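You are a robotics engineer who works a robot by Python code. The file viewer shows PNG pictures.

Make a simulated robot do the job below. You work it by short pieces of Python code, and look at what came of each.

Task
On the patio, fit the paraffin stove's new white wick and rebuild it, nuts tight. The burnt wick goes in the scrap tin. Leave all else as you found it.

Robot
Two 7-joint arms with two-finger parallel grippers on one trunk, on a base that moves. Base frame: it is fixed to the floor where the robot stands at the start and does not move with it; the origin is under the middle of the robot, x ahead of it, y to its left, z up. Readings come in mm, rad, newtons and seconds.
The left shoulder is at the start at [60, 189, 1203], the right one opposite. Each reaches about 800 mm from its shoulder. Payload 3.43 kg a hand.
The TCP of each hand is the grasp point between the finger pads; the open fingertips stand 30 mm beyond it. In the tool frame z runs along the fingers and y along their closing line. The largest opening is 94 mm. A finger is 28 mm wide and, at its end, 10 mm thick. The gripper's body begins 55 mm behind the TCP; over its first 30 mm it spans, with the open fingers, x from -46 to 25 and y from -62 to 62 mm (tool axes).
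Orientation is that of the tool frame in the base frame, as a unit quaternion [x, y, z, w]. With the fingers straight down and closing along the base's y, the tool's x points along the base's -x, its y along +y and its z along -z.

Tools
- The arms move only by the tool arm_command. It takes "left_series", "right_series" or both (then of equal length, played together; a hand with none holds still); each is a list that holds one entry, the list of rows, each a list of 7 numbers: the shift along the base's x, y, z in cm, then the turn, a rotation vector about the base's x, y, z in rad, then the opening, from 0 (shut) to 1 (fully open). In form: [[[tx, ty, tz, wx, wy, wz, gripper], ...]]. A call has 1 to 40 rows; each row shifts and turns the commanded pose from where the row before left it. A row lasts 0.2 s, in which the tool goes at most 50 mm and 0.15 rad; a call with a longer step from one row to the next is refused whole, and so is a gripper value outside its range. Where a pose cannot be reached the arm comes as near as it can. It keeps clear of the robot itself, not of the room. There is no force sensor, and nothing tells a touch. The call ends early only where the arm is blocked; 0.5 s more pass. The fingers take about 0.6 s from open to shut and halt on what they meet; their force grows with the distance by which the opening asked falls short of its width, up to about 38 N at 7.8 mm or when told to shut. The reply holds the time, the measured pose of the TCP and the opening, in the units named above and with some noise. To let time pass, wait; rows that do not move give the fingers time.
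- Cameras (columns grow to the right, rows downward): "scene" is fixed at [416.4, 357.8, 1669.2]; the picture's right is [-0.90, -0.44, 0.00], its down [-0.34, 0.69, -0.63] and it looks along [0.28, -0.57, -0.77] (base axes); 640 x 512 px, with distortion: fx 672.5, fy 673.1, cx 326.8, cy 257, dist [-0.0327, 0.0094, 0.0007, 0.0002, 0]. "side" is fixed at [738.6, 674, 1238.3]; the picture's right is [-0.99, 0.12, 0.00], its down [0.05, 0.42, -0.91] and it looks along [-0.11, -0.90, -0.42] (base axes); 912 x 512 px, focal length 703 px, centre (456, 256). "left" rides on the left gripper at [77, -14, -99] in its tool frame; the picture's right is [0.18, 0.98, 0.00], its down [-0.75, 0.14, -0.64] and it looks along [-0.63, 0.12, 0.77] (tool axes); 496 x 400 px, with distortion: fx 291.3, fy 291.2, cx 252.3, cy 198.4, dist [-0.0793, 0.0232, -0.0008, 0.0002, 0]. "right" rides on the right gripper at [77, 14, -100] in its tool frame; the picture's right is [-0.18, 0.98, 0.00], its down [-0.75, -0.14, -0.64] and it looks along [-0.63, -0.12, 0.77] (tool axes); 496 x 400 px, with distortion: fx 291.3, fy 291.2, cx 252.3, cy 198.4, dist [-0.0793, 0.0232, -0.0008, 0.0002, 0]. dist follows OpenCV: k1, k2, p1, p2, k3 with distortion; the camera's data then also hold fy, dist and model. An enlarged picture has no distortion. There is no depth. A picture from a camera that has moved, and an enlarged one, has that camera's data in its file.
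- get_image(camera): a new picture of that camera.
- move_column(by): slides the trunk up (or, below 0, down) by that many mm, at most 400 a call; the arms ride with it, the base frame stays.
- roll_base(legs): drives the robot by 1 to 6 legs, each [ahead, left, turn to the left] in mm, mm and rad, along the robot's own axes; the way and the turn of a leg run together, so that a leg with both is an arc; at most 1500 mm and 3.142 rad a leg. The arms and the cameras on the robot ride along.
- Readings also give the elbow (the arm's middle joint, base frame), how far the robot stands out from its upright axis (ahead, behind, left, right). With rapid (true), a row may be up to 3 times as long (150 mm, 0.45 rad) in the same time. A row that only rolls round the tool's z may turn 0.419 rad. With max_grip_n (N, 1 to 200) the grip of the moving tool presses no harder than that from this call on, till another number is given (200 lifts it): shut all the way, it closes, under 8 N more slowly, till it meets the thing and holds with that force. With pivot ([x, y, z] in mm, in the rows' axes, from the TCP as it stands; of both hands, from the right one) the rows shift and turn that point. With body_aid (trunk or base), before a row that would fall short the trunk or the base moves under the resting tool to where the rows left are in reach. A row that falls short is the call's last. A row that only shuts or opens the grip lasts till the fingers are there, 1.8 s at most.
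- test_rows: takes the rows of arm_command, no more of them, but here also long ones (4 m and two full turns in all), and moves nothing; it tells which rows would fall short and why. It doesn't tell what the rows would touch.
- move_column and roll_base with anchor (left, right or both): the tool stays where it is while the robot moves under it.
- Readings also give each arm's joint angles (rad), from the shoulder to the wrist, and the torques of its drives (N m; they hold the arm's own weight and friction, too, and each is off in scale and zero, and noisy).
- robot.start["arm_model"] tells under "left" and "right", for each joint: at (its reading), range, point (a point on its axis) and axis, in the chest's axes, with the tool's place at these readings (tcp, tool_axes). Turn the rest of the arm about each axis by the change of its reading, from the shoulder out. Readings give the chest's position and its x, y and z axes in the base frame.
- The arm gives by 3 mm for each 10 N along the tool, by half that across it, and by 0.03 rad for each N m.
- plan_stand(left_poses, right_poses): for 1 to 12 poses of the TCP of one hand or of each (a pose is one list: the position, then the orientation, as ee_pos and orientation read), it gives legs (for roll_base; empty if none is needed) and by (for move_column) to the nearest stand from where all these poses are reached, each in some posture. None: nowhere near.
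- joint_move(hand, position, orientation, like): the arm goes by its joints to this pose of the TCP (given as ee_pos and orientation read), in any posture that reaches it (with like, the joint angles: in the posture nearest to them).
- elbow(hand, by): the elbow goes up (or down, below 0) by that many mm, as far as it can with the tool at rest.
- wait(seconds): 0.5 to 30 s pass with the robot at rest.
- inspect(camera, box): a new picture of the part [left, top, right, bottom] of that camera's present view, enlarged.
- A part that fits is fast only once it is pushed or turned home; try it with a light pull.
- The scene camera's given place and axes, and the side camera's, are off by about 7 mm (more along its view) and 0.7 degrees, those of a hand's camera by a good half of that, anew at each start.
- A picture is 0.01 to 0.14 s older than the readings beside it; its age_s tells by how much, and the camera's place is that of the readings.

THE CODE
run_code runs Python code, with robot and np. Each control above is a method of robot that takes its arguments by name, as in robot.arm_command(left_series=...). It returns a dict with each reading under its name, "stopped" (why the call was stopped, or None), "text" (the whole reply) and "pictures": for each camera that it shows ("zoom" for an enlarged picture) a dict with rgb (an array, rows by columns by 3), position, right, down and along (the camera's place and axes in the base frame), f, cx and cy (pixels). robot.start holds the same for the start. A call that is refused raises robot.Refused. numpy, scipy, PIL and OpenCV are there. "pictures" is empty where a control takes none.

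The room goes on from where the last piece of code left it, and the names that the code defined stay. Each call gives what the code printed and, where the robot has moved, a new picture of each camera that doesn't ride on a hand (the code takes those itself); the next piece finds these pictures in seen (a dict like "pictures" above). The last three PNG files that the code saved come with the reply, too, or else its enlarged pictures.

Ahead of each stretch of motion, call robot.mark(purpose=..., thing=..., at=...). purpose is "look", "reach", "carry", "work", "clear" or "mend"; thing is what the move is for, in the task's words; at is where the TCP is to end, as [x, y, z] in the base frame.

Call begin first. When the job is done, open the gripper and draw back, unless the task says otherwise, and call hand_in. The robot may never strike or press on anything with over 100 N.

Request:
begin()

```text
The code runs in /workdir/runs/start0.
clock: 0.0
left_ee_pos: [412.5, 28.7, 1043.8]
left_orientation: [-0.001, 1.0, -0.001, 0.0]
left_gripper_width: 94.0
left_joint angles: [-0.426, 0.421, 0.305, 1.772, 0.0, 0.644, 0.426]
left_joint torques: [0.37, -10.81, -9.06, -3.99, -0.09, -0.17, -0.09]
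left_elbow: [237.9, 110.7, 1442.5]
right_ee_pos: [163.5, -430.0, 1017.9]
right_orientation: [0.001, 1.0, 0.0, 0.0]
right_gripper_width: 93.9
right_joint angles: [1.166, 0.052, 0.628, 2.105, 0.0, 0.356, -1.166]
right_joint torques: [0.41, -7.55, -6.97, -1.8, 0.12, -0.29, -0.06]
right_elbow: [113.5, -315.2, 1463.6]
trunk travel left (down, up): [-775.0, 215.0]
robot x, y, heading: [1.1, -0.8, 0.004]
stands out: [465.0, 230.0, 275.0, 492.0]
chest position: [2.0, 0.5, 1204.6]
chest axes: [[1.0, 0.0, -0.0004], [0.0, 1.0, 0.0006], [0.0004, -0.0006, 1.0]]
at 0 s; pictures: scene, side
```

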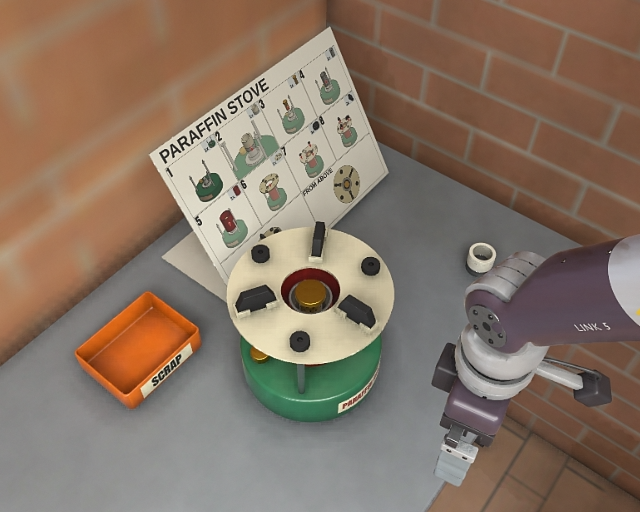

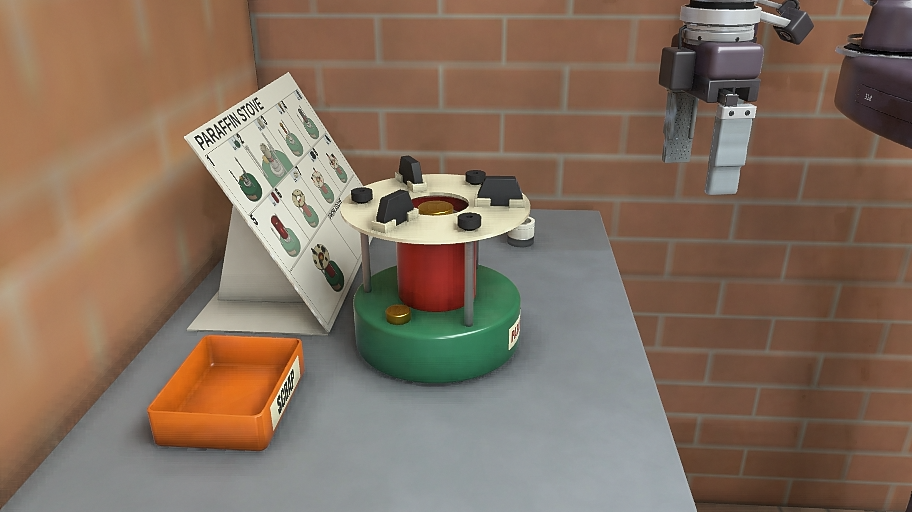

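```python
from PIL import Image
import json
def save(p,name): Image.fromarray(p['rgb']).save(name)
r=robot.inspect(camera='scene',box=[140,20,400,260]); save(r['pictures']['zoom'],'a.png')
print(r['text'])
r=robot.inspect(camera='scene',box=[215,210,415,430]); save(r['pictures']['zoom'],'b.png')
r=robot.inspect(camera='side',box=[320,130,560,390]); save(r['pictures']['zoom'],'c.png')
print(robot.start.keys())
print(json.dumps(robot.start['arm_model']))
for k,p in robot.start['pictures'].items(): print(k,{a:b for a,b in p.items() if a!='rgb'})
```

```text
2.12 times; it has an f, cx and cy of its own
dict_keys(['stopped', 'text', 'clock', 'left_ee_pos', 'left_orientation', 'left_gripper_width', 'left_joint angles', 'left_joint torques', 'left_elbow', 'right_ee_pos', 'right_orientation', 'right_gripper_width', 'right_joint angles', 'right_joint torques', 'right_elbow', 'trunk travel left (down, up)', 'robot x, y, heading', 'stands out', 'chest position', 'chest axes', 'pictures', 'arm_model'])
{"left": {"at": [-0.42638, 0.42097, 0.30543, 1.77081, 0.0, 0.64438, 0.42638], "range": [[-2.25147, 2.25147], [-0.31416, 2.70526], [-0.45379, 1.65806], [0.03491, 2.56563], [-2.86234, 2.86234], [-2.00713, 0.95993], [-3.00197, 3.00197]], "point": [[59.6, 189.4, -101.5], [59.5, 189.5, -1.5], [118.5, 162.7, 143.5], [238.1, 108.5, 239.2], [310.7, 75.5, 190.9], [411.3, 29.7, 43.9], [411.4, 29.7, -26.1]], "axis": [[-0.0004, 0.0006, 1.0], [0.4136, 0.9105, -0.0003], [0.4136, 0.9105, -0.0003], [0.4136, 0.9105, -0.0003], [-0.5473, 0.2489, 0.7991], [0.4136, 0.9104, -0.0003], [-0.0004, 0.0005, 1.0]], "slides": [false, false, false, false, false, false, false], "tcp": [411.4, 29.6, -161.1], "tool_axes": [[-1.0, 0.0, -0.0004], [0.0, 1.0, -0.0005], [0.0004, -0.0005, -1.0]]}, "right": {"at": [1.16553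, 0.05166, 0.62884, 2.10417, 0.0, 0.35692, -1.16553], "range": [[-2.25147, 2.25147], [-0.31416, 2.70526], [-0.45379, 1.65806], [0.03491, 2.56563], [-2.86234, 2.86234], [-2.00713, 0.95993], [-3.00197, 3.00197]], "point": [[59.6, -188.2, -101.3], [59.5, -188.2, -1.3], [62.7, -195.6, 157.3], [112.6, -312.1, 258.9], [137.4, -369.8, 190.0], [162.8, -429.0, 17.7], [162.8, -429.0, -52.3]], "axis": [[0.0004, -0.0006, -1.0], [0.919, 0.3942, 0.0002], [0.919, 0.3942, 0.0002], [0.919, 0.3942, 0.0002], [0.1381, -0.3216, -0.9368], [0.919, 0.3943, 0.0001], [0.0004, -0.0005, -1.0]], "slides": [false, false, false, false, false, false, false], "tcp": [162.9, -429.1, -187.3], "tool_axes": [[-1.0, -0.0001, -0.0004], [-0.0001, 1.0, -0.0005], [0.0004, -0.0005, -1.0]]}}
scene {'position': array([ 416.4,  357.8, 1669.2]), 'right': array([-0.8957, -0.4447,  0.    ]), 'down': array([-0.3445,  0.6937, -0.6326]), 'along': array([ 0.2813, -0.5666, -0.7745]), 'f': 672.5, 'cx': 326.8, 'cy': 257.0, 'fy': 673.1, 'dist': array([-0.0327,  0.0094,  0.0007,  0.0002,  0.    ]), 'model': 'radial', 'age_s': 0.049}
right {'position': array([  87. , -416.2, 1116.5]), 'right': array([1.828e-01, 9.831e-01, 3.000e-04]), 'down': array([ 0.754 , -0.1404,  0.6417]), 'along': array([ 0.6309, -0.1171, -0.7669]), 'f': 291.3, 'cx': 252.3, 'cy': 198.4, 'fy': 291.2, 'dist': array([-0.0793,  0.0232, -0.0008,  0.0002,  0.    ]), 'model': 'radial', 'age_s': 0.041}
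left {'position': array([ 334.9,   13.8, 1144.6]), 'right': array([-0.1846,  0.9828,  0.0019]), 'down': array([0.7538, 0.1403, 0.642 ]), 'along': array([ 0.6306,  0.1199, -0.7667]), 'f': 291.3, 'cx': 252.3, 'cy': 198.4, 'fy': 291.2, 'dist': array([-0.0793,  0.0232, -0.0008,  0.0002,  0.    ]), 'model': 'radial', 'age_s': 0.037}
side {'position': array([ 738.6,  674. , 1238.3]), 'right': array([-0.9926,  0.1215,  0.    ]), 'down': array([ 0.0509,  0.4157, -0.9081]), 'along': array([-0.1103, -0.9014, -0.4188]), 'f': 703.4, 'cx': 456.0, 'cy': 256.0, 'age_s': 0.038}
at 0 s; pictures: a.png, b.png, c.png
```

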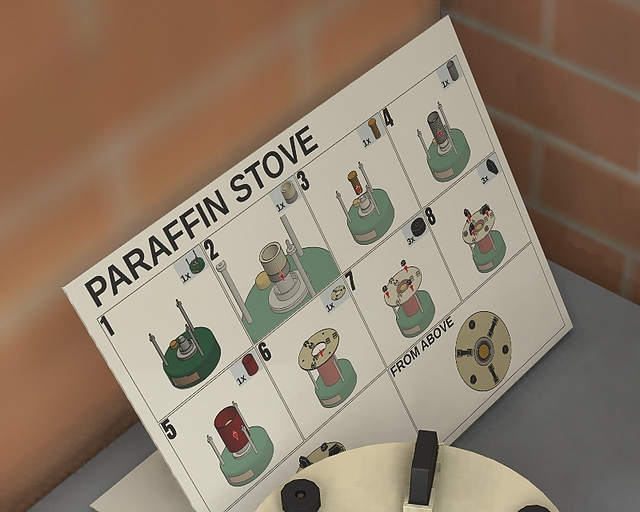

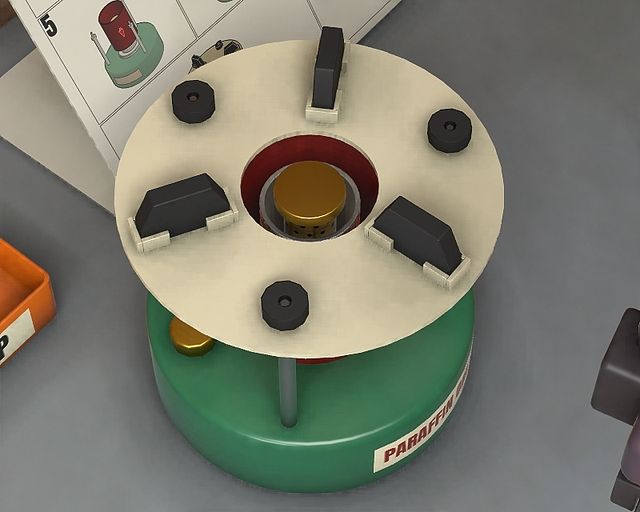

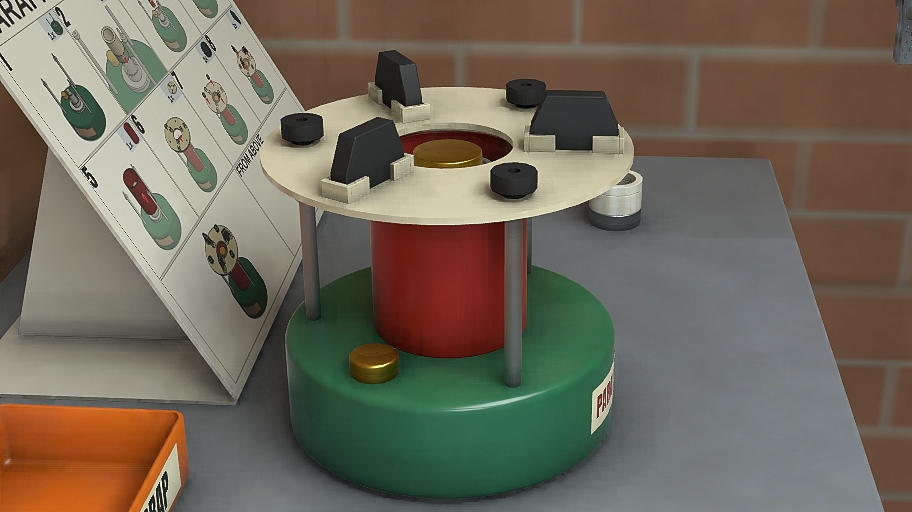

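```python
r=robot.inspect(camera='scene',box=[160,110,290,214]); save(r['pictures']['zoom'],'a.png')
r=robot.inspect(camera='scene',box=[255,55,385,159]); save(r['pictures']['zoom'],'b.png')
r=robot.inspect(camera='scene',box=[250,125,380,229]); save(r['pictures']['zoom'],'c.png')
```

```text
at 0 s; pictures: a.png, b.png, c.png
```

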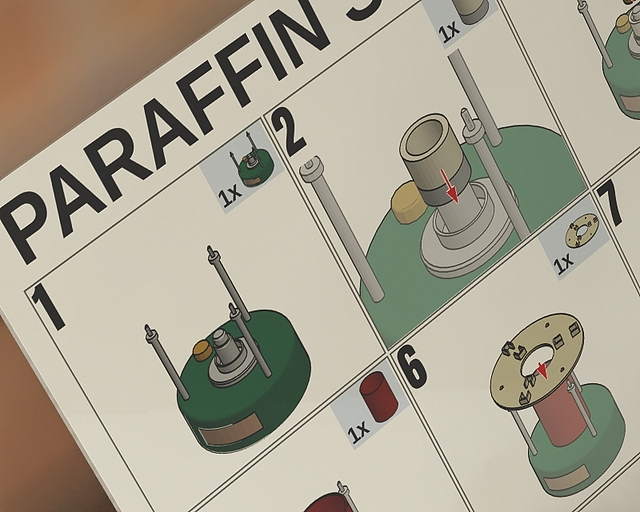

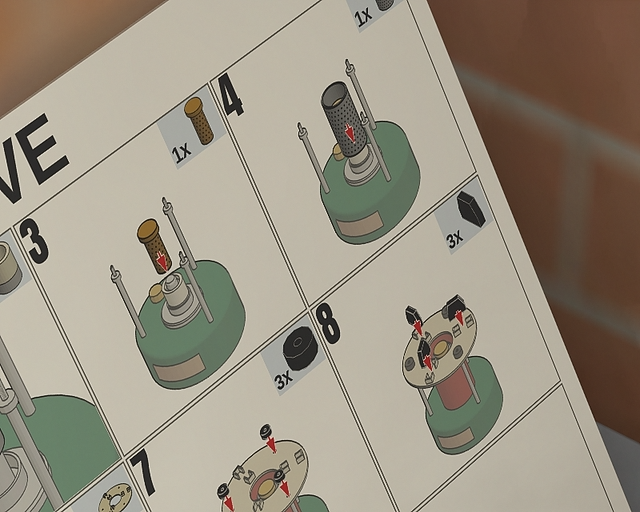

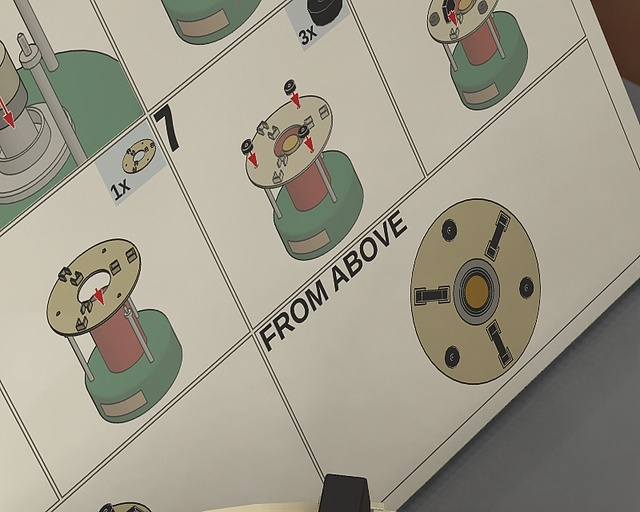

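```python
r=robot.inspect(camera='scene',box=[440,225,520,289]); save(r['pictures']['zoom'],'a.png')
r=robot.get_image(camera='left'); save(r['pictures']['left'],'b.png')
r=robot.get_image(camera='right'); save(r['pictures']['right'],'c.png')
```

```text
at 0 s; pictures: a.png, b.png, c.png
```

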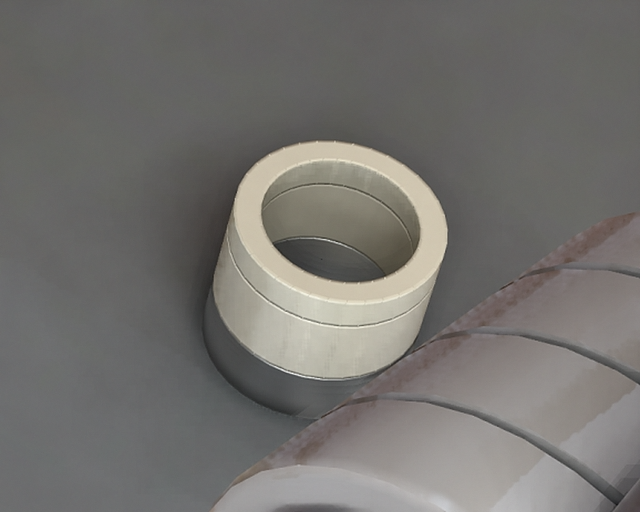

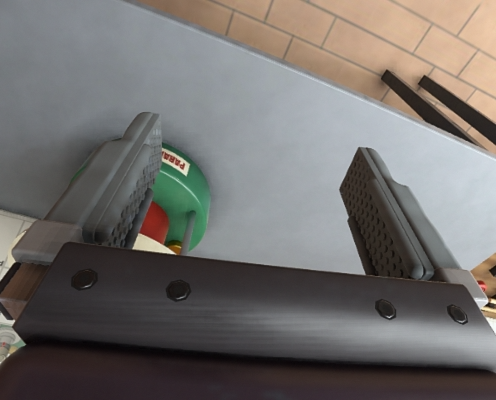

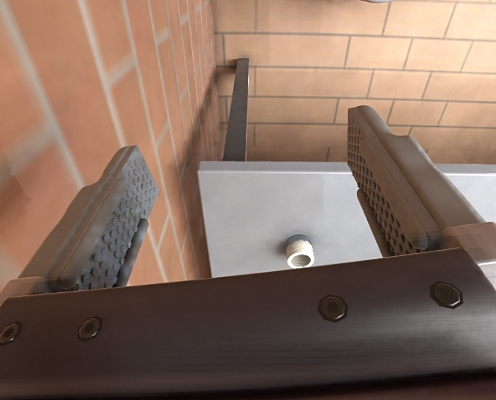

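```python
import cv2
from scipy.spatial.transform import Rotation as Rot
from scipy.optimize import least_squares
np.set_printoptions(precision=2,suppress=True,linewidth=150)
def Kd(p):
    K=np.array([[p['f'],0,p['cx']],[0,p.get('fy',p['f']),p['cy']],[0,0,1.]])
    d=np.array(p['dist'],float) if p.get('dist') is not None else np.zeros(5)
    return K,d
def Rm(p):
    M=np.array([p['right'],p['down'],p['along']],float)
    u,s,vt=np.linalg.svd(M); return u@vt
def ray(p,uv):
    K,d=Kd(p)
    n=cv2.undistortPoints(np.array([[uv]],float),K,d)[0,0]
    v=Rm(p).T@np.array([n[0],n[1],1.]); return np.array(p['position'],float),v/np.linalg.norm(v)
def proj(p,X):
    K,d=Kd(p); X=np.atleast_2d(np.array(X,float))
    c=(X-np.array(p['position']))@Rm(p).T
    return cv2.projectPoints(c,np.zeros(3),np.zeros(3),K,d)[0][:,0]
def onz(p,uv,z):
    o,v=ray(p,uv); return o+v*(z-o[2])/v[2]
def tri(*obs):
    A=np.zeros((3,3));b=np.zeros(3);rs=[]
    for p,uv in obs:
        o,v=ray(p,uv);M=np.eye(3)-np.outer(v,v);A+=M;b+=M@o;rs.append((o,M))
    X=np.linalg.solve(A,b)
    return X,[round(float(np.linalg.norm(M@(X-o))),1) for o,M in rs]
def zoom(cam,box,name=None):
    p=robot.inspect(camera=cam,box=[int(b) for b in box])['pictures']['zoom']
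    if name: save(p,name)
    return p
Z1=zoom('scene',[220,215,400,359],'a.png')
Z2=zoom('side',[330,140,540,258],'b.png')
Z3=zoom('side',[330,255,560,385],'c.png')
print({a:b for a,b in Z1.items() if a!='rgb'})
print({a:b for a,b in Z2.items() if a!='rgb'})
```

```text
{'position': array([ 416.4,  357.8, 1669.2]), 'right': array([-0.9 , -0.44,  0.  ]), 'down': array([-0.34,  0.69, -0.63]), 'along': array([ 0.28, -0.57, -0.77]), 'f': 2387.7, 'cx': 379.7, 'cy': 149.3, 'age_s': 0.049}
{'position': array([ 738.6,  674. , 1238.3]), 'right': array([-0.99,  0.12,  0.  ]), 'down': array([ 0.05,  0.42, -0.91]), 'along': array([-0.11, -0.9 , -0.42]), 'f': 3051.8, 'cx': 547.1, 'cy': 503.3, 'age_s': 0.038}
at 0 s; pictures: a.png, b.png, c.png
```

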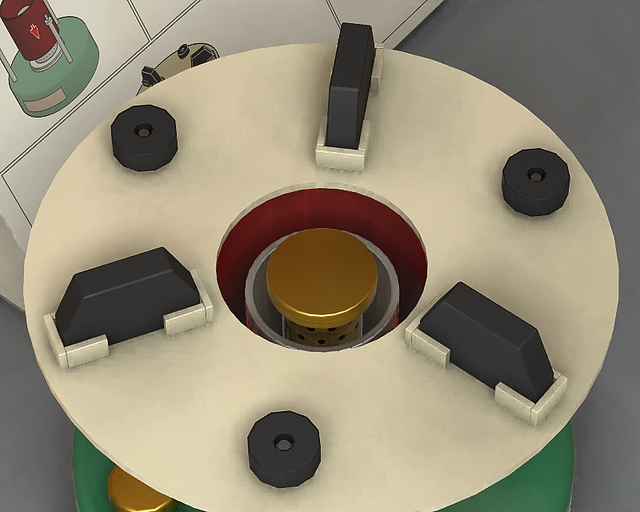

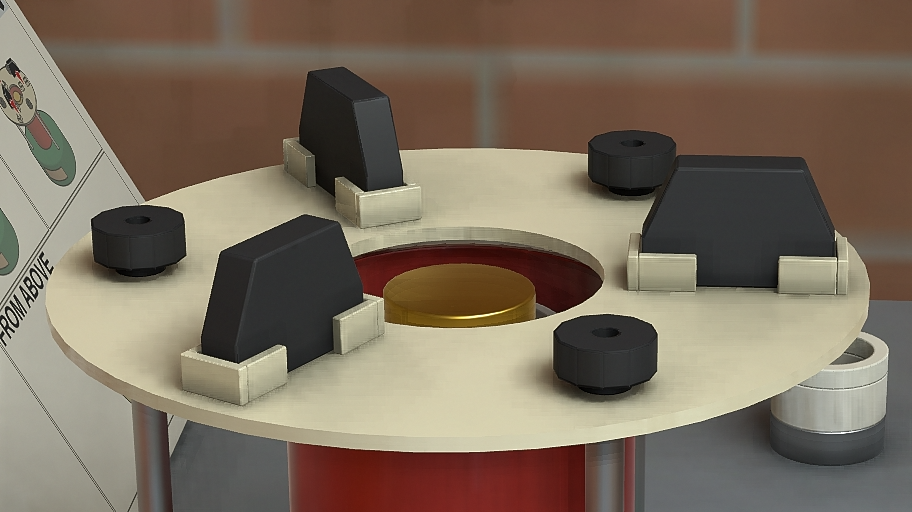

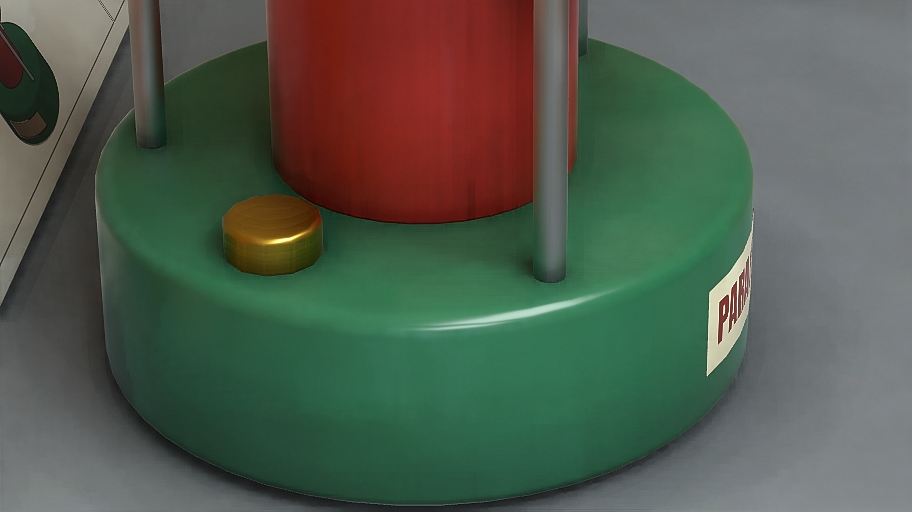

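```python
S=robot.start['pictures']['scene'];D=robot.start['pictures']['side'];L0=robot.start['pictures']['left'];R0=robot.start['pictures']['right']
pts={'nutA(near)':((284,443),(605,333)),'nutB(card)':((144,130),(139,219)),'nutC(right)':((535,175),(632,143)),
'cap':((322,271),(459,289)),
'restL_in_a':((163,247),(306,214)),'restL_in_b':((173,262),(337,222)),
'restL_out_a':((73,276),(221,252)),'restL_out_b':((81,296),(254,261)),
'restR_in_a':((461,282),(677,155)),'restR_in_b':((445,297),(676,167)),
'restR_out_a':((535,327),(802,157)),'restR_out_b':((520,342),(807,170)),
'restF_out_a':((341,23),(309,70)),'restF_out_b':((372,25),(344,66)),
'restF_in_a':((331,87),(353,101)),'restF_in_b':((360,89),(388,96)),
}
for k,(a,b) in pts.items(): print(k,*tri((Z1,a),(Z2,b)))
print('wick top',*tri((S,(482.5,252.5)),(D,(521,219.5))))
print('wick top',*tri((S,(482.5,252.5)),(D,(521,219.5)),(R0,(300,260))))
for a,b in [((149,292),(301,339)),((199,328),(262,417)),((75,351),(149,408)),((130,395),(262,417)),((149,292),(207,336)),((199,328),(301,339)),((163,258),(188,329)),((331,27),(289,72)),((149,153),(185,136))]:
    print(a,b,*tri((S,a),(D,b)))
```

```text
nutA(near) [641.47 -25.54 960.93] [3.3, 3.3]
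nutB(card) [ 756.14 -127.37  960.14] [3.3, 3.3]
nutC(right) [ 612.38 -173.42  961.05] [2.9, 2.9]
cap [ 670.07 -109.18  942.51] [3.4, 3.4]
restL_in_a [712.81 -69.06 980.11] [3.4, 3.4]
restL_in_b [705.77 -64.77 979.53] [4.1, 4.1]
restL_out_a [735.13 -43.64 980.02] [3.5, 3.5]
restL_out_b [727.61 -37.17 979.92] [3.9, 3.9]
restR_in_a [ 610.76 -102.68  980.4 ] [2.8, 2.8]
restR_in_b [612.74 -94.19 980.1 ] [3.2, 3.2]
restR_out_a [578.5 -95.7 981.1] [3.4, 3.4]
restR_out_b [579.73 -87.15 980.82] [4.4, 4.4]
restF_out_a [ 705.19 -194.52  980.38] [2.9, 2.9]
restF_out_b [ 694.48 -199.71  979.56] [2.8, 2.8]
restF_in_a [ 694.12 -164.12  979.8 ] [2.8, 2.8]
restF_in_b [ 683.85 -168.24  979.63] [2.8, 2.8]
wick top [ 499.74 -400.03  801.75] [2.4, 2.4]
wick top [ 499.65 -406.62  798.31] [3.0, 3.6, 2.4]
(149, 292) (301, 339) [865.93 -30.42 854.38] [49.5, 49.5]
(199, 328) (262, 417) [ 915.47 -138.92  637.9 ] [9.3, 9.3]
(75, 351) (149, 408) [981.69  56.39 802.66] [5.8, 5.8]
(130, 395) (262, 417) [867.44  76.82 796.21] [5.4, 5.4]
(149, 292) (207, 336) [950.9  -85.11 799.2 ] [4.3, 4.3]
(199, 328) (301, 339) [838.7  -61.12 801.89] [5.4, 5.4]
(163, 258) (188, 329) [ 998.98 -177.97  757.47] [3.9, 3.9]
(331, 27) (289, 72) [ 874.71 -582.8  1019.48] [0.7, 0.7]
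(149, 153) (185, 136) [ 960.41 -173.61 1020.95] [3.4, 3.4]
at 0 s; pictures: none, as the robot has not moved
```

```python
zt=757
for uv in [(600,211),(696,511),(650,370),(5,505),(100,395),(222,262)]: print('side',uv,onz(D,uv,zt))
for uv in [(428,511),(510,405),(385,146),(545,226),(0,366),(100,283)]: print('scene',uv,onz(S,uv,zt))
for uv in [(200,168),(490,170),(212,275)]: print('right',uv,onz(R0,uv,zt))
for uv in [(130,2),(490,160)]: print('left',uv,onz(L0,uv,zt))
for uv in [(188,329),(328,334),(215,300)]: print('card foot',uv,onz(D,uv,zt))
print(robot.get_image(camera='side')['text'])
q=[0,1,0,0]
print(robot.plan_stand(right_poses=[[756,-127,955]+q,[641,-25,955]+q,[612,-173,955]+q,[670,-109,850]+q,[500,-403,780]+q,[670,-109,1100]+q])['text'])
print(robot.plan_stand(left_poses=[[756,-127,955]+q,[641,-25,955]+q,[612,-173,955]+q,[670,-109,850]+q,[900,0,830]+q,[670,-109,1100]+q])['text'])
zoom('side',[640,0,912,220],'a.png');zoom('side',[150,60,400,340],'b.png');zoom('right',[150,0,496,280],'c.png')
```

```text
side (600, 211) [ 315.91 -531.03  757.  ]
side (696, 511) [461.57 217.66 757.  ]
side (650, 370) [419.    -6.73 757.  ]
side (5, 505) [1092.39  132.97  757.  ]
side (100, 395) [1062.11  -34.56  757.  ]
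side (222, 262) [ 987.22 -384.7   757.  ]
scene (428, 511) [430.24  24.2  757.  ]
scene (510, 405) [ 376.98 -176.29  757.  ]
scene (385, 146) [ 771.16 -622.02  757.  ]
scene (545, 226) [ 423.34 -552.27  757.  ]
scene (0, 366) [1106.48  112.93  757.  ]
scene (100, 283) [1068.53  -86.55  757.  ]
right (200, 168) [ 310.69 -536.65  757.  ]
right (490, 170) [394.1  -97.48 757.  ]
right (212, 275) [ 572.04 -591.68  757.  ]
left (130, 2) [ 392.44 -116.51  757.  ]
left (490, 160) [502.55 441.17 757.  ]
card foot (188, 329) [ 994.86 -174.57  757.  ]
card foot (328, 334) [ 808.97 -138.88  757.  ]
card foot (215, 300) [ 974.35 -253.99  757.  ]
taken
legs: [[225.0, 75.0, 0.0]]
by: 0.0
legs: [[375.0, 0.0, 0.0], [0.0, 0.0, -0.262]]
by: 0.0
at 0 s; pictures: scene, side, a.png, b.png, c.png
```

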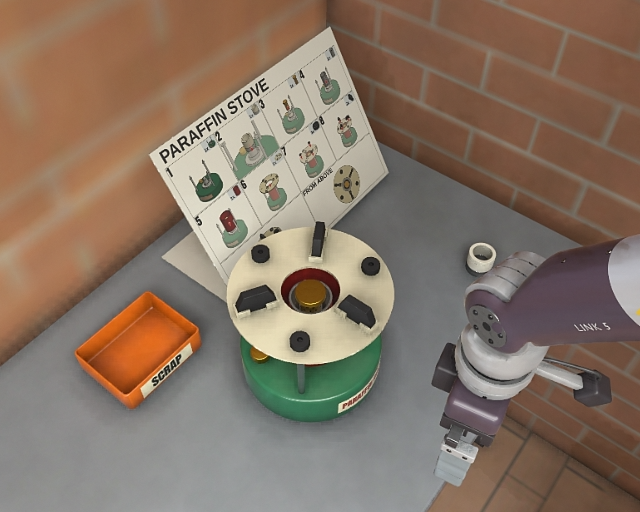

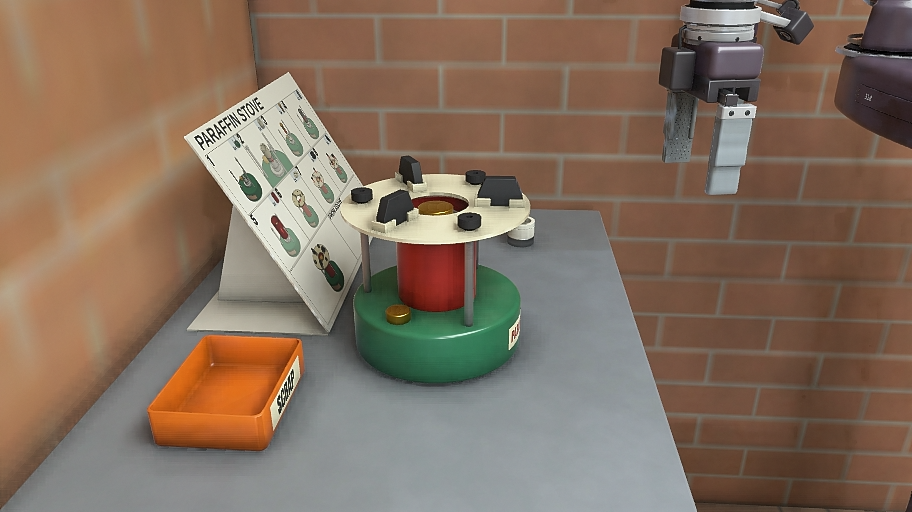

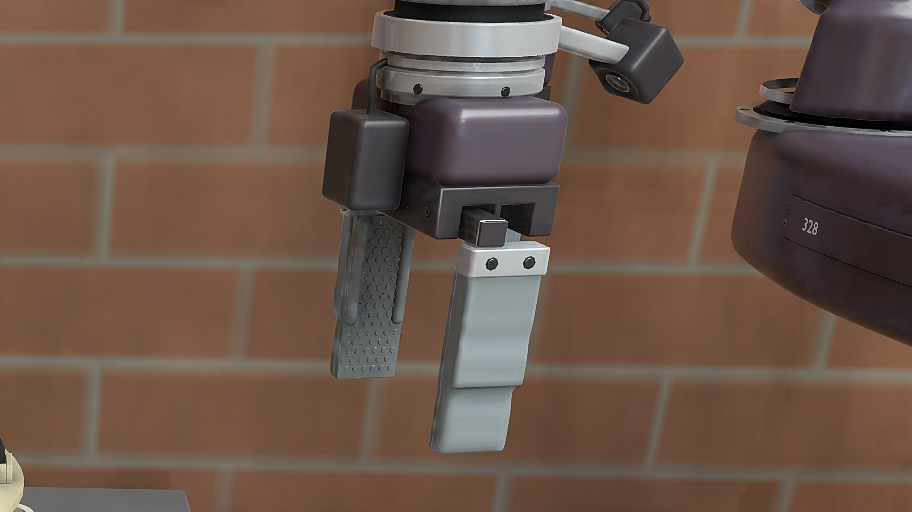

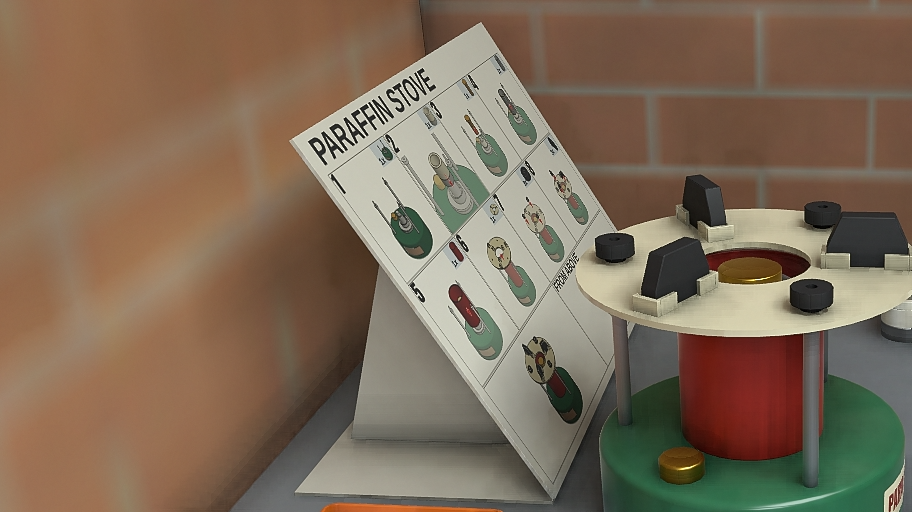

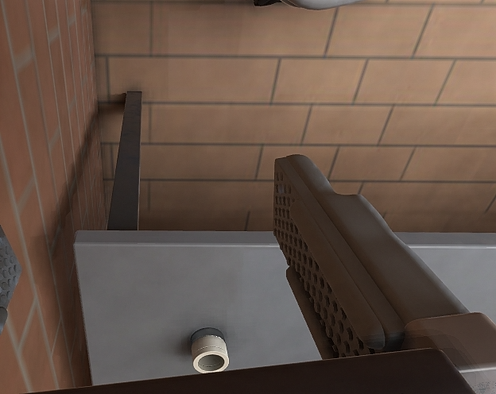

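```python
for z in [0,100,200,300,500]: print(z,onz(R0,(300,6),z),onz(R0,(328,0),z),onz(R0,(368,2),z),onz(R0,(385,0),z))
o,v=ray(D,(835,100))
for y in [100,0,-100]: print(o+v*(y-o[1])/v[1])
zoom('right',[280,0,440,60],'a.png');zoom('side',[760,0,912,512],'b.png');zoom('left',[300,0,496,260],'c.png')
print(proj(S,[[200,0,0],[250,-200,0],[100,-200,0]]),proj(D,[[200,0,750],[100,0,750],[200,0,300]]))
```

```text
0 [ 223.52 -281.84    0.  ] [ 221.85 -190.05    0.  ] [248.96 -59.83   0.  ] [252.06  -4.38   0.  ]
100 [ 211.3  -293.87  100.  ] [ 209.77 -210.31  100.  ] [234.46 -91.75 100.  ] [237.27 -41.27 100.  ]
200 [ 199.07 -305.91  200.  ] [ 197.69 -230.56  200.  ] [ 219.95 -123.67  200.  ] [222.49 -78.15 200.  ]
300 [ 186.84 -317.94  300.  ] [ 185.61 -250.82  300.  ] [ 205.45 -155.59  300.  ] [ 207.71 -115.04  300.  ]
500 [ 162.38 -342.01  500.  ] [ 161.46 -291.33  500.  ] [ 176.43 -219.42  500.  ] [ 178.14 -188.81  500.  ]
[ 332.62  100.   1103.84]
[ 261.89    0.   1080.42]
[ 191.17 -100.   1056.99]
[[490.37 666.34]
 [496.47 567.69]
 [559.56 598.16]] [[821.44 365.64]
 [895.99 360.22]
 [756.47 617.34]]
at 0 s; pictures: a.png, b.png, c.png
```

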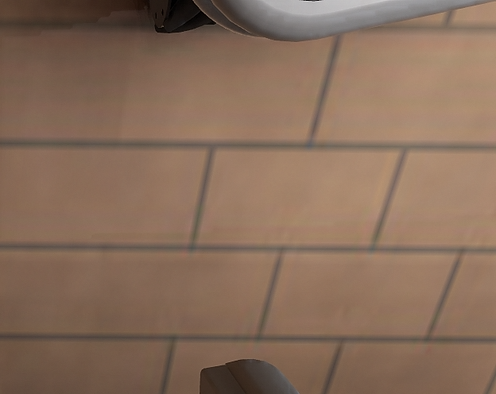

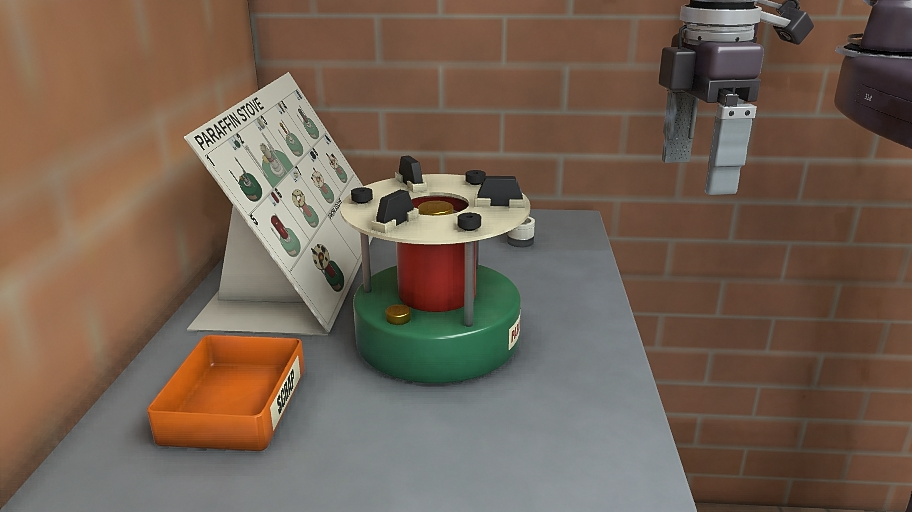

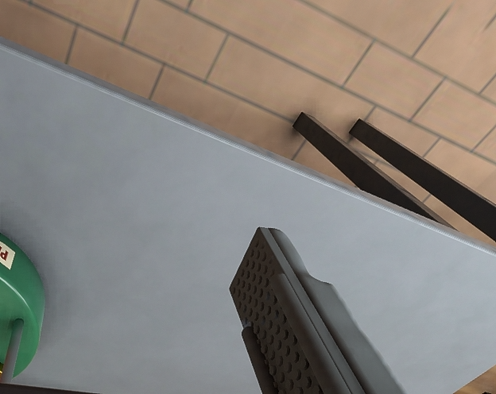

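```python
AM=robot.start['arm_model']
def fk(h,q):
    m=AM[h];R=np.eye(3);t=np.zeros(3);P=[]
    for i in range(7):
        p=np.array(m['point'][i]);a=np.array(m['axis'][i]);a=a/np.linalg.norm(a)
        P.append(R@p+t)
        Ri=Rot.from_rotvec(a*(q[i]-m['at'][i])).as_matrix()
        t=t+R@(p-Ri@p);R=R@Ri
    return R@np.array(m['tcp'])+t,R@np.array(m['tool_axes']).T,P
def Rz(a): return Rot.from_rotvec([0,0,a]).as_matrix()
RD=np.diag([-1.,1,-1])
def ik(h,pos,R,stand,q0=None):
    bx,by,bh,cz=stand
    pl=Rz(-bh)@(np.array(pos,float)-[bx,by,cz]);Rl=Rz(-bh)@R
    lo,hi=np.array(AM[h]['range']).T
    q0=np.array(q0 if q0 is not None else [0,.5,.5,1.5,0,.5,0]);mid=(lo+hi)/2
    def f(q):
        p,Rr,_=fk(h,q);return np.r_[p-pl,200*Rot.from_matrix(Rr@Rl.T).as_rotvec(),0.3*((q-mid)/(hi-lo)*2)**3]
    s=least_squares(f,q0,bounds=(lo,hi));return s.x,np.linalg.norm(s.fun[:6])
TH=-0.192;U=np.array([np.cos(TH),np.sin(TH),0]);V=np.array([-np.sin(TH),np.cos(TH),0]);ZZ=np.array([0,0,1.])
def uv(u,v,z): return u*U+v*V+z*ZZ
def touv(p): return np.array([p@U,p@V,p[2]])
for su,sv,cz in [(285,70,1204),(285,70,1250)]:
    b=uv(su,sv,0);st=(b[0],b[1],TH,cz);print(st)
    for n,p,tilt in [('B',(767,19,978),0),('Bup',(767,19,1040),0),('A',(634,97,1040),0),('C',(634,-54,1040),0),('ctr',(679,20,1110),0),('ctrlow',(679,20,870),0),('wick',(567,-301,800),0),('t1',(470,-180,790),0),('t2',(640,-200,790),0),('t3',(470,-380,790),0),('tin',(880,160,800),.5),('tin',(880,160,900),.5)]:
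        R=Rz(TH+(0.45 if tilt else 0))@Rot.from_rotvec([0,-tilt,0]).as_matrix()@RD
        q,e=ik('right',uv(*p),R,st);print(n,q,round(e,1))
    for n,p in [('plate',(642,84,962)),('plateup',(642,84,1030)),('park',(560,430,850))]:
        q,e=ik('left',uv(*p),Rz(TH+0.52)@RD,st);print('L',n,q,round(e,1))
o,v=ray(D,(908,500))
for y in [80,0,-80]: print(o+v*(y-o[1])/v[1])
o,v=ray(D,(911,380))
for y in [80,0,-80]: print(o+v*(y-o[1])/v[1])
```

```text
(np.float64(293.1205744772056), np.float64(14.329299290368219), -0.192, 1204)
B [-0.31  0.79  0.12  1.61  0.    0.61  0.31] 0.0
Bup [-0.31  0.68  0.08  1.63  0.    0.75  0.31] 0.0
A [-0.64  0.44  0.18  1.96  0.    0.56  0.64] 0.0
C [-0.22  0.22  0.34  2.13  0.    0.45  0.22] 0.0
ctr [-0.39  0.34  0.07  1.96  0.    0.77  0.39] 0.0
ctrlow [-0.39  0.83  0.38  1.75  0.    0.19  0.39] 0.0
wick [ 0.69  0.81  0.76  1.65 -0.   -0.08 -0.69] 0.0
t1 [ 0.46  0.79  1.03  1.89 -0.   -0.57 -0.46] 0.0
t2 [ 0.27  0.82  0.83  1.5   0.23  0.   -0.5 ] 0.0
t3 [ 1.12  0.71  1.01  1.42 -0.56  0.   -0.57] 0.0
tin [-0.49  1.45  0.2   0.83 -0.11  0.16  0.14] 0.0
tin [-0.49  1.12  0.26  1.06 -0.08  0.19  0.11] 0.0
L plate [-0.53  0.52  0.37  1.92 -0.    0.33  1.05] 0.0
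L plateup [-0.53  0.4   0.24  2.   -0.    0.5   1.05] 0.0
L park [ 0.67  0.6   0.79  1.79  0.01 -0.04 -0.16] 0.0
(np.float64(293.1205744772056), np.float64(14.329299290368219), -0.192, 1250)
B [-0.31  0.89  0.15  1.57  0.    0.53  0.31] 0.0
Bup [-0.31  0.76  0.11  1.62  0.    0.65  0.31] 0.0
A [-0.64  0.52  0.26  1.93  0.    0.44  0.64] 0.0
C [-0.22  0.29  0.47  2.07  0.    0.31  0.22] 0.0
ctr [-0.39  0.4   0.14  1.97  0.    0.63  0.39] 0.0
ctrlow [-0.39  0.98  0.36  1.68  0.01  0.12  0.39] 0.0
wick [ 0.69  1.02  0.69  1.57 -0.   -0.13 -0.69] 0.0
t1 [ 0.46  1.03  0.96  1.77 -0.   -0.61 -0.46] 0.0
t2 [ 0.27  1.13  0.53  1.58 -0.   -0.1  -0.27] 0.0
t3 [ 1.12  1.07  0.64  1.56  0.   -0.13 -1.13] 0.0
tin [-0.49  1.67  0.1   0.68 -0.09  0.19  0.12] 0.0
tin [-0.49  1.26  0.26  0.96 -0.1   0.16  0.13] 0.0
L plate [-0.53  0.63  0.44  1.84 -0.    0.23  1.05] 0.0
L plateup [-0.53  0.48  0.33  1.95 -0.    0.38  1.05] 0.0
L park [ 0.67  0.77  0.8   1.68  0.01 -0.11 -0.16] 0.0
[ 99.64  80.   596.45]
[ 13.59   0.   510.01]
[-72.47 -80.   423.56]
[149.42  80.   779.52]
[ 70.07   0.   717.73]
[ -9.28 -80.   655.94]
at 0 s; pictures: none, as the robot has not moved
```

```python
for i in range(3):
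    r=robot.get_image(camera='left');print(list(r.keys()),r['pictures']['left']['position'],r['pictures']['left']['along'].tolist())
C0s=zoom('scene',[415,400,535,496],'a.png');C0d=zoom('side',[610,80,820,198],'b.png')
C0r=zoom('right',[258,215,341,282],'c.png')
print(robot.start['text'])
```

```text
['stopped', 'text', 'taken', 'pictures'] [ 334.9   13.8 1144.6] [0.6306, 0.1199, -0.7667]
['stopped', 'text', 'taken', 'pictures'] [ 334.9   13.8 1144.6] [0.6306, 0.1199, -0.7667]
['stopped', 'text', 'taken', 'pictures'] [ 334.9   13.8 1144.6] [0.6306, 0.1199, -0.7667]
clock: 0.0
left_ee_pos: [412.5, 28.7, 1043.8]
left_orientation: [-0.001, 1.0, -0.001, 0.0]
left_gripper_width: 94.0
left_joint angles: [-0.426, 0.421, 0.305, 1.772, 0.0, 0.644, 0.426]
left_joint torques: [0.37, -10.81, -9.06, -3.99, -0.09, -0.17, -0.09]
left_elbow: [237.9, 110.7, 1442.5]
right_ee_pos: [163.5, -430.0, 1017.9]
right_orientation: [0.001, 1.0, 0.0, 0.0]
right_gripper_width: 93.9
right_joint angles: [1.166, 0.052, 0.628, 2.105, 0.0, 0.356, -1.166]
right_joint torques: [0.41, -7.55, -6.97, -1.8, 0.12, -0.29, -0.06]
right_elbow: [113.5, -315.2, 1463.6]
trunk travel left (down, up): [-775.0, 215.0]
robot x, y, heading: [1.1, -0.8, 0.004]
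stands out: [465.0, 230.0, 275.0, 492.0]
chest position: [2.0, 0.5, 1204.6]
chest axes: [[1.0, 0.0, -0.0004], [0.0, 1.0, 0.0006], [0.0004, -0.0006, 1.0]]
at 0 s; pictures: a.png, b.png, c.png
```

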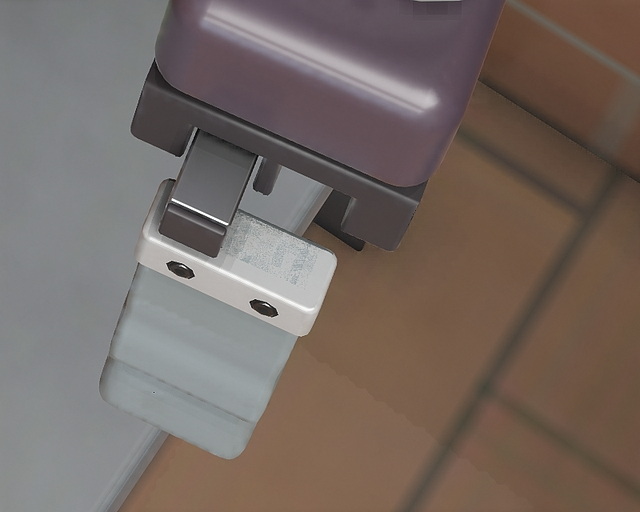

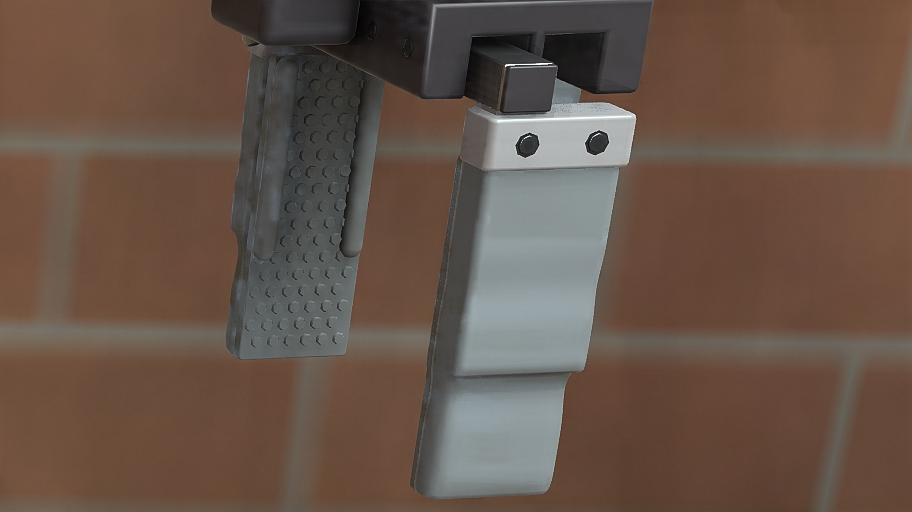

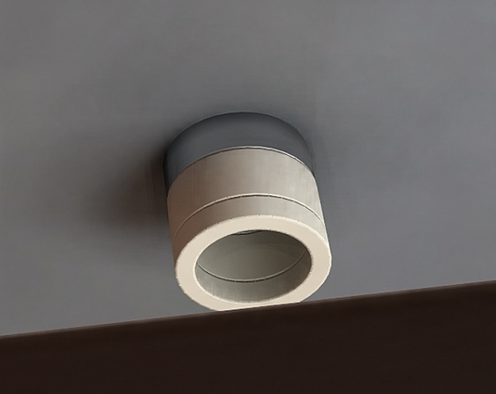

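```python
t=np.array([412.0,29.3,1043.8])
c=[t+[14,57,-30],t+[-14,57,-30],t+[14,47,-30],t+[14,-47,-30],t+[-14,-47,-30]]
print(proj(C0d,c));print(proj(C0s,c))
for a,b in [((180,270),(527,145)),((263,308),(597,143))]: 
    X,e=tri((C0s,a),(C0d,b));print(X-t,e)
print(tri((C0s,(98,393)),(C0d,(422,498)))[0]-t,tri((C0s,(238,463)),(C0d,(549,493)))[0]-t)
```

```text
[[439.79 502.48]
 [562.87 497.12]
 [419.27 486.99]
 [250.44 359.59]
 [359.01 355.49]]
[[133.38 435.72]
 [276.03 502.09]
 [151.85 388.94]
 [311.35 -14.96]
 [444.21  40.99]]
[13.25 61.49 49.71] [3.0, 3.0]
[-1.58 61.68 49.74] [3.0, 3.0]
[ 20.33  54.84 -28.3 ] [ -7.73  56.02 -27.97]
at 0 s; pictures: none, as the robot has not moved
```

```python
robot.mark(purpose='reach',thing='paraffin stove',at=[703,-36,1044])
r=robot.roll_base(legs=[[290,42,-0.192]]);print(r['text'])
LAST=r
L1=robot.get_image(camera='left')['pictures']['left'];save(L1,'a.png')
R1=robot.get_image(camera='right')['pictures']['right'];save(R1,'b.png')
```

```text
clock: 2.4
left_ee_pos: [703.1, -38.4, 1044.2]
left_orientation: [0.097, 0.995, 0.001, -0.001]
left_gripper_width: 94.0
left_joint angles: [-0.426, 0.421, 0.305, 1.772, 0.0, 0.646, 0.426]
left_joint torques: [0.25, -10.72, -9.49, -4.7, -0.09, -0.19, -0.05]
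left_elbow: [546.9, 72.3, 1444.5]
right_ee_pos: [369.3, -441.3, 1018.6]
right_orientation: [0.097, 0.995, 0.0, -0.001]
right_gripper_width: 93.9
right_joint angles: [1.166, 0.051, 0.628, 2.105, 0.0, 0.36, -1.164]
right_joint torques: [0.41, -7.56, -6.96, -1.84, 0.02, -0.28, -0.01]
right_elbow: [343.9, -317.6, 1463.4]
trunk travel left (down, up): [-775.0, 215.0]
robot x, y, heading: [296.7, 11.7, -0.194]
stands out: [466.0, 249.0, 275.0, 492.0]
chest position: [295.3, 12.4, 1204.0]
chest axes: [[0.981, -0.1943, -0.001], [0.1943, 0.981, 0.0005], [0.0009, -0.0007, 1.0]]
at 2 s; pictures: scene, side, a.png, b.png
```

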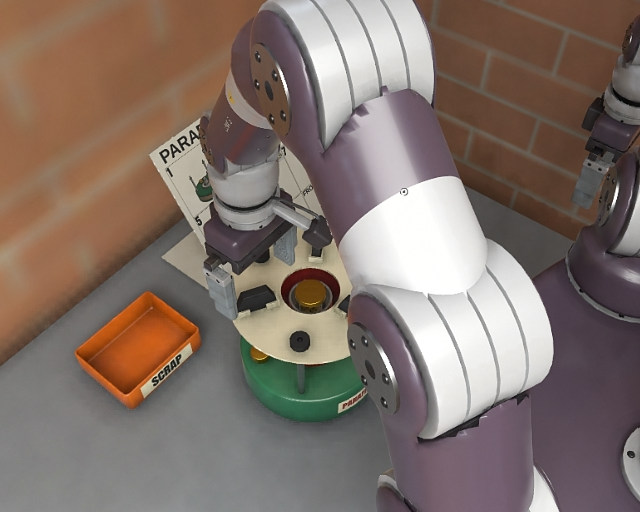

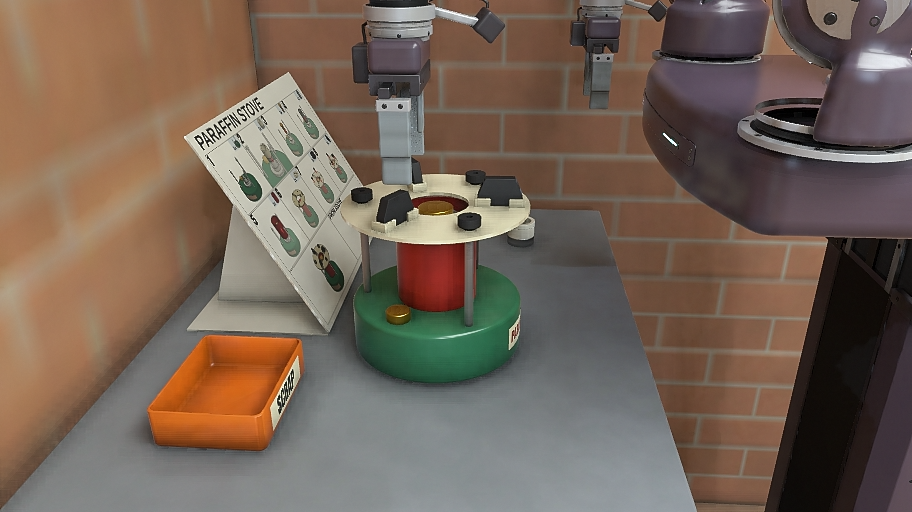

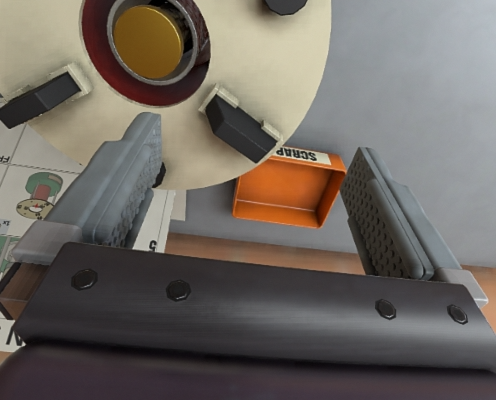

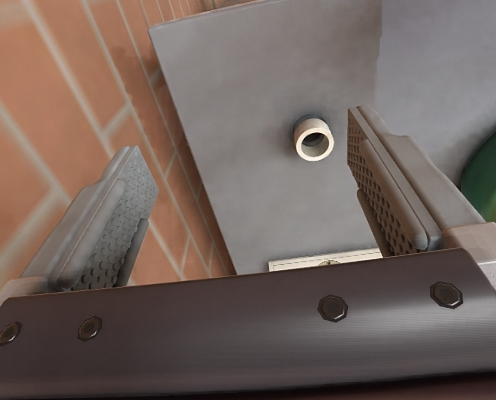

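```python
ST1=LAST
L1a=zoom('left',[60,0,320,210],'a.png');C1d=zoom('side',[330,85,510,186],'b.png');C1s=zoom('scene',[185,215,325,327],'c.png')
```

```text
at 2 s; pictures: a.png, b.png, c.png
```

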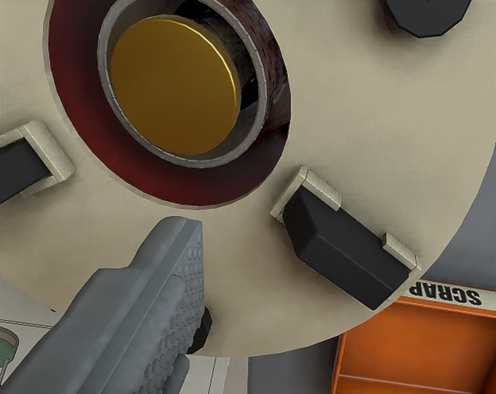

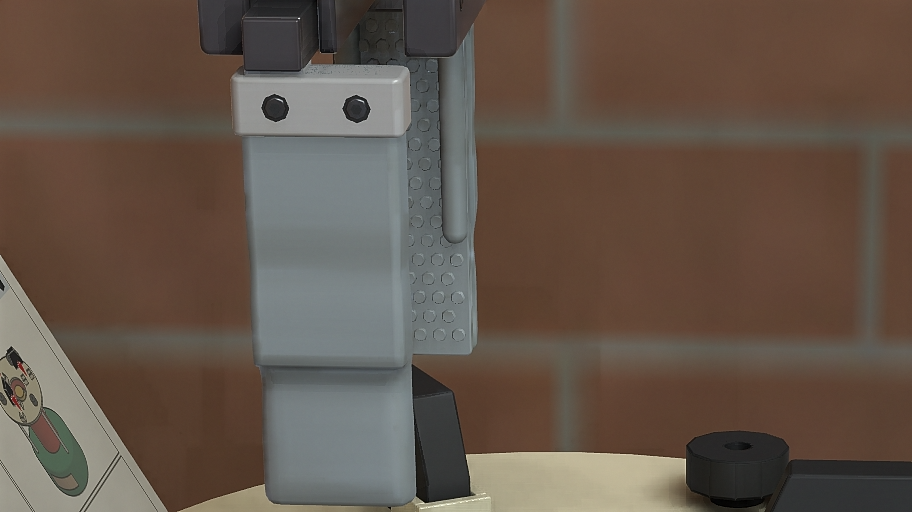

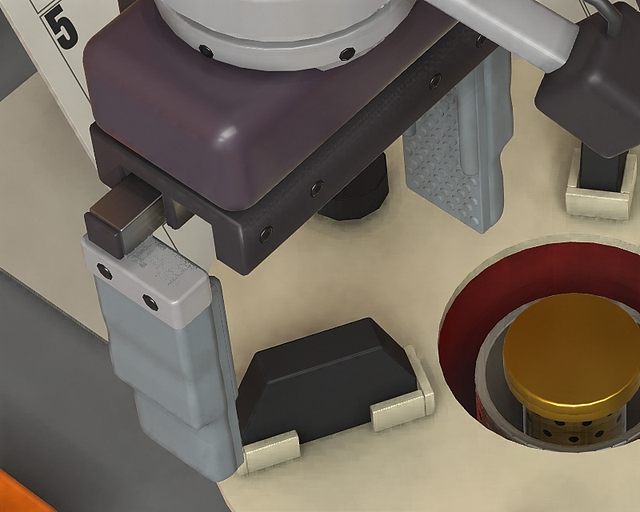

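```python
R1a=zoom('right',[272,105,355,172],'a.png');C1dr=zoom('side',[525,30,677,115],'b.png');C1sr=zoom('scene',[533,130,640,216],'c.png')
```

```text
at 2 s; pictures: a.png, b.png, c.png
```

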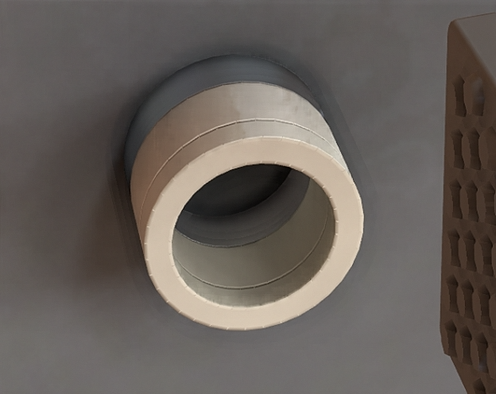

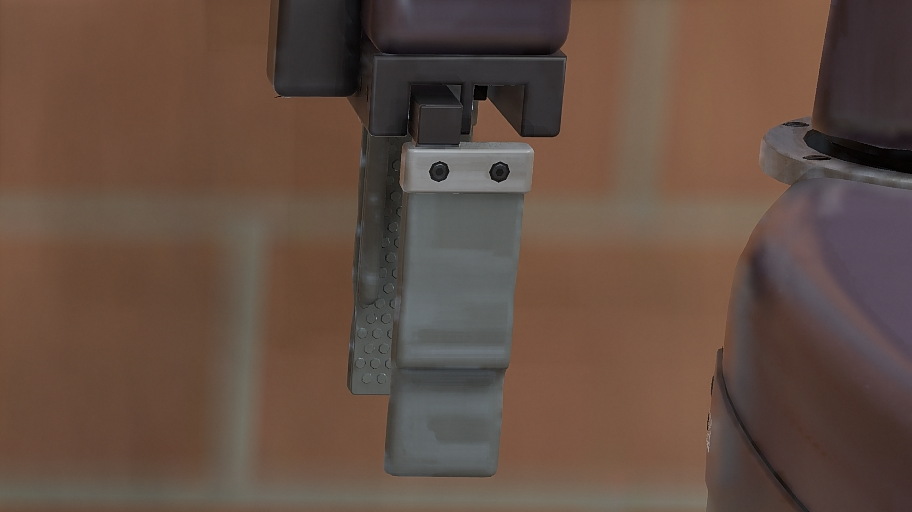

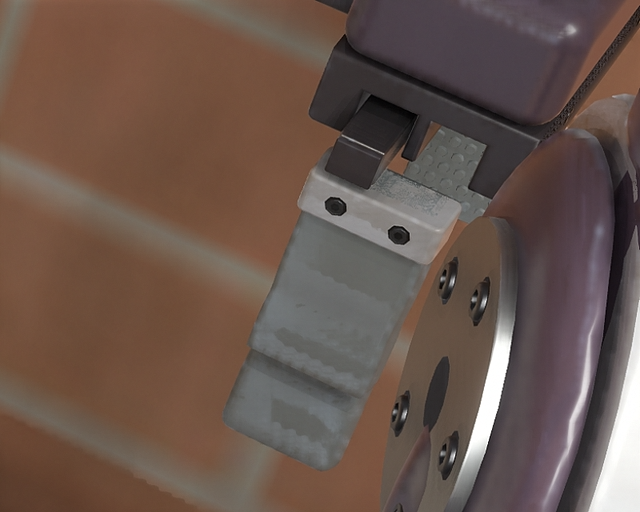

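```python
print(L1['position'],R1['position'])
def mosaic(ims,name,cols=2):
    h=max(i.shape[0] for i in ims);w=max(i.shape[1] for i in ims);rows=(len(ims)+cols-1)//cols
    M=np.zeros((rows*h,cols*w,3),np.uint8)
    for k,i in enumerate(ims): M[k//cols*h:k//cols*h+i.shape[0],k%cols*w:k%cols*w+i.shape[1]]=i
    Image.fromarray(M).save(name)
def br(im,g=0.6): return (255*(im/255.)**g).astype(np.uint8)
HL=[zoom('left',b) for b in [[60,220,205,337],[351,250,496,367],[100,95,200,176],[315,130,415,211]]]
HR=[zoom('right',b) for b in [[0,260,145,377],[320,245,465,362],[85,135,185,216],[320,90,420,171]]]
mosaic([br(p['rgb']) for p in HL],'a.png');mosaic([br(p['rgb']) for p in HR],'b.png')
```

```text
[ 625.   -38.1 1144.9] [ 299.8 -413.1 1116.8]
at 2 s; pictures: a.png, b.png
```

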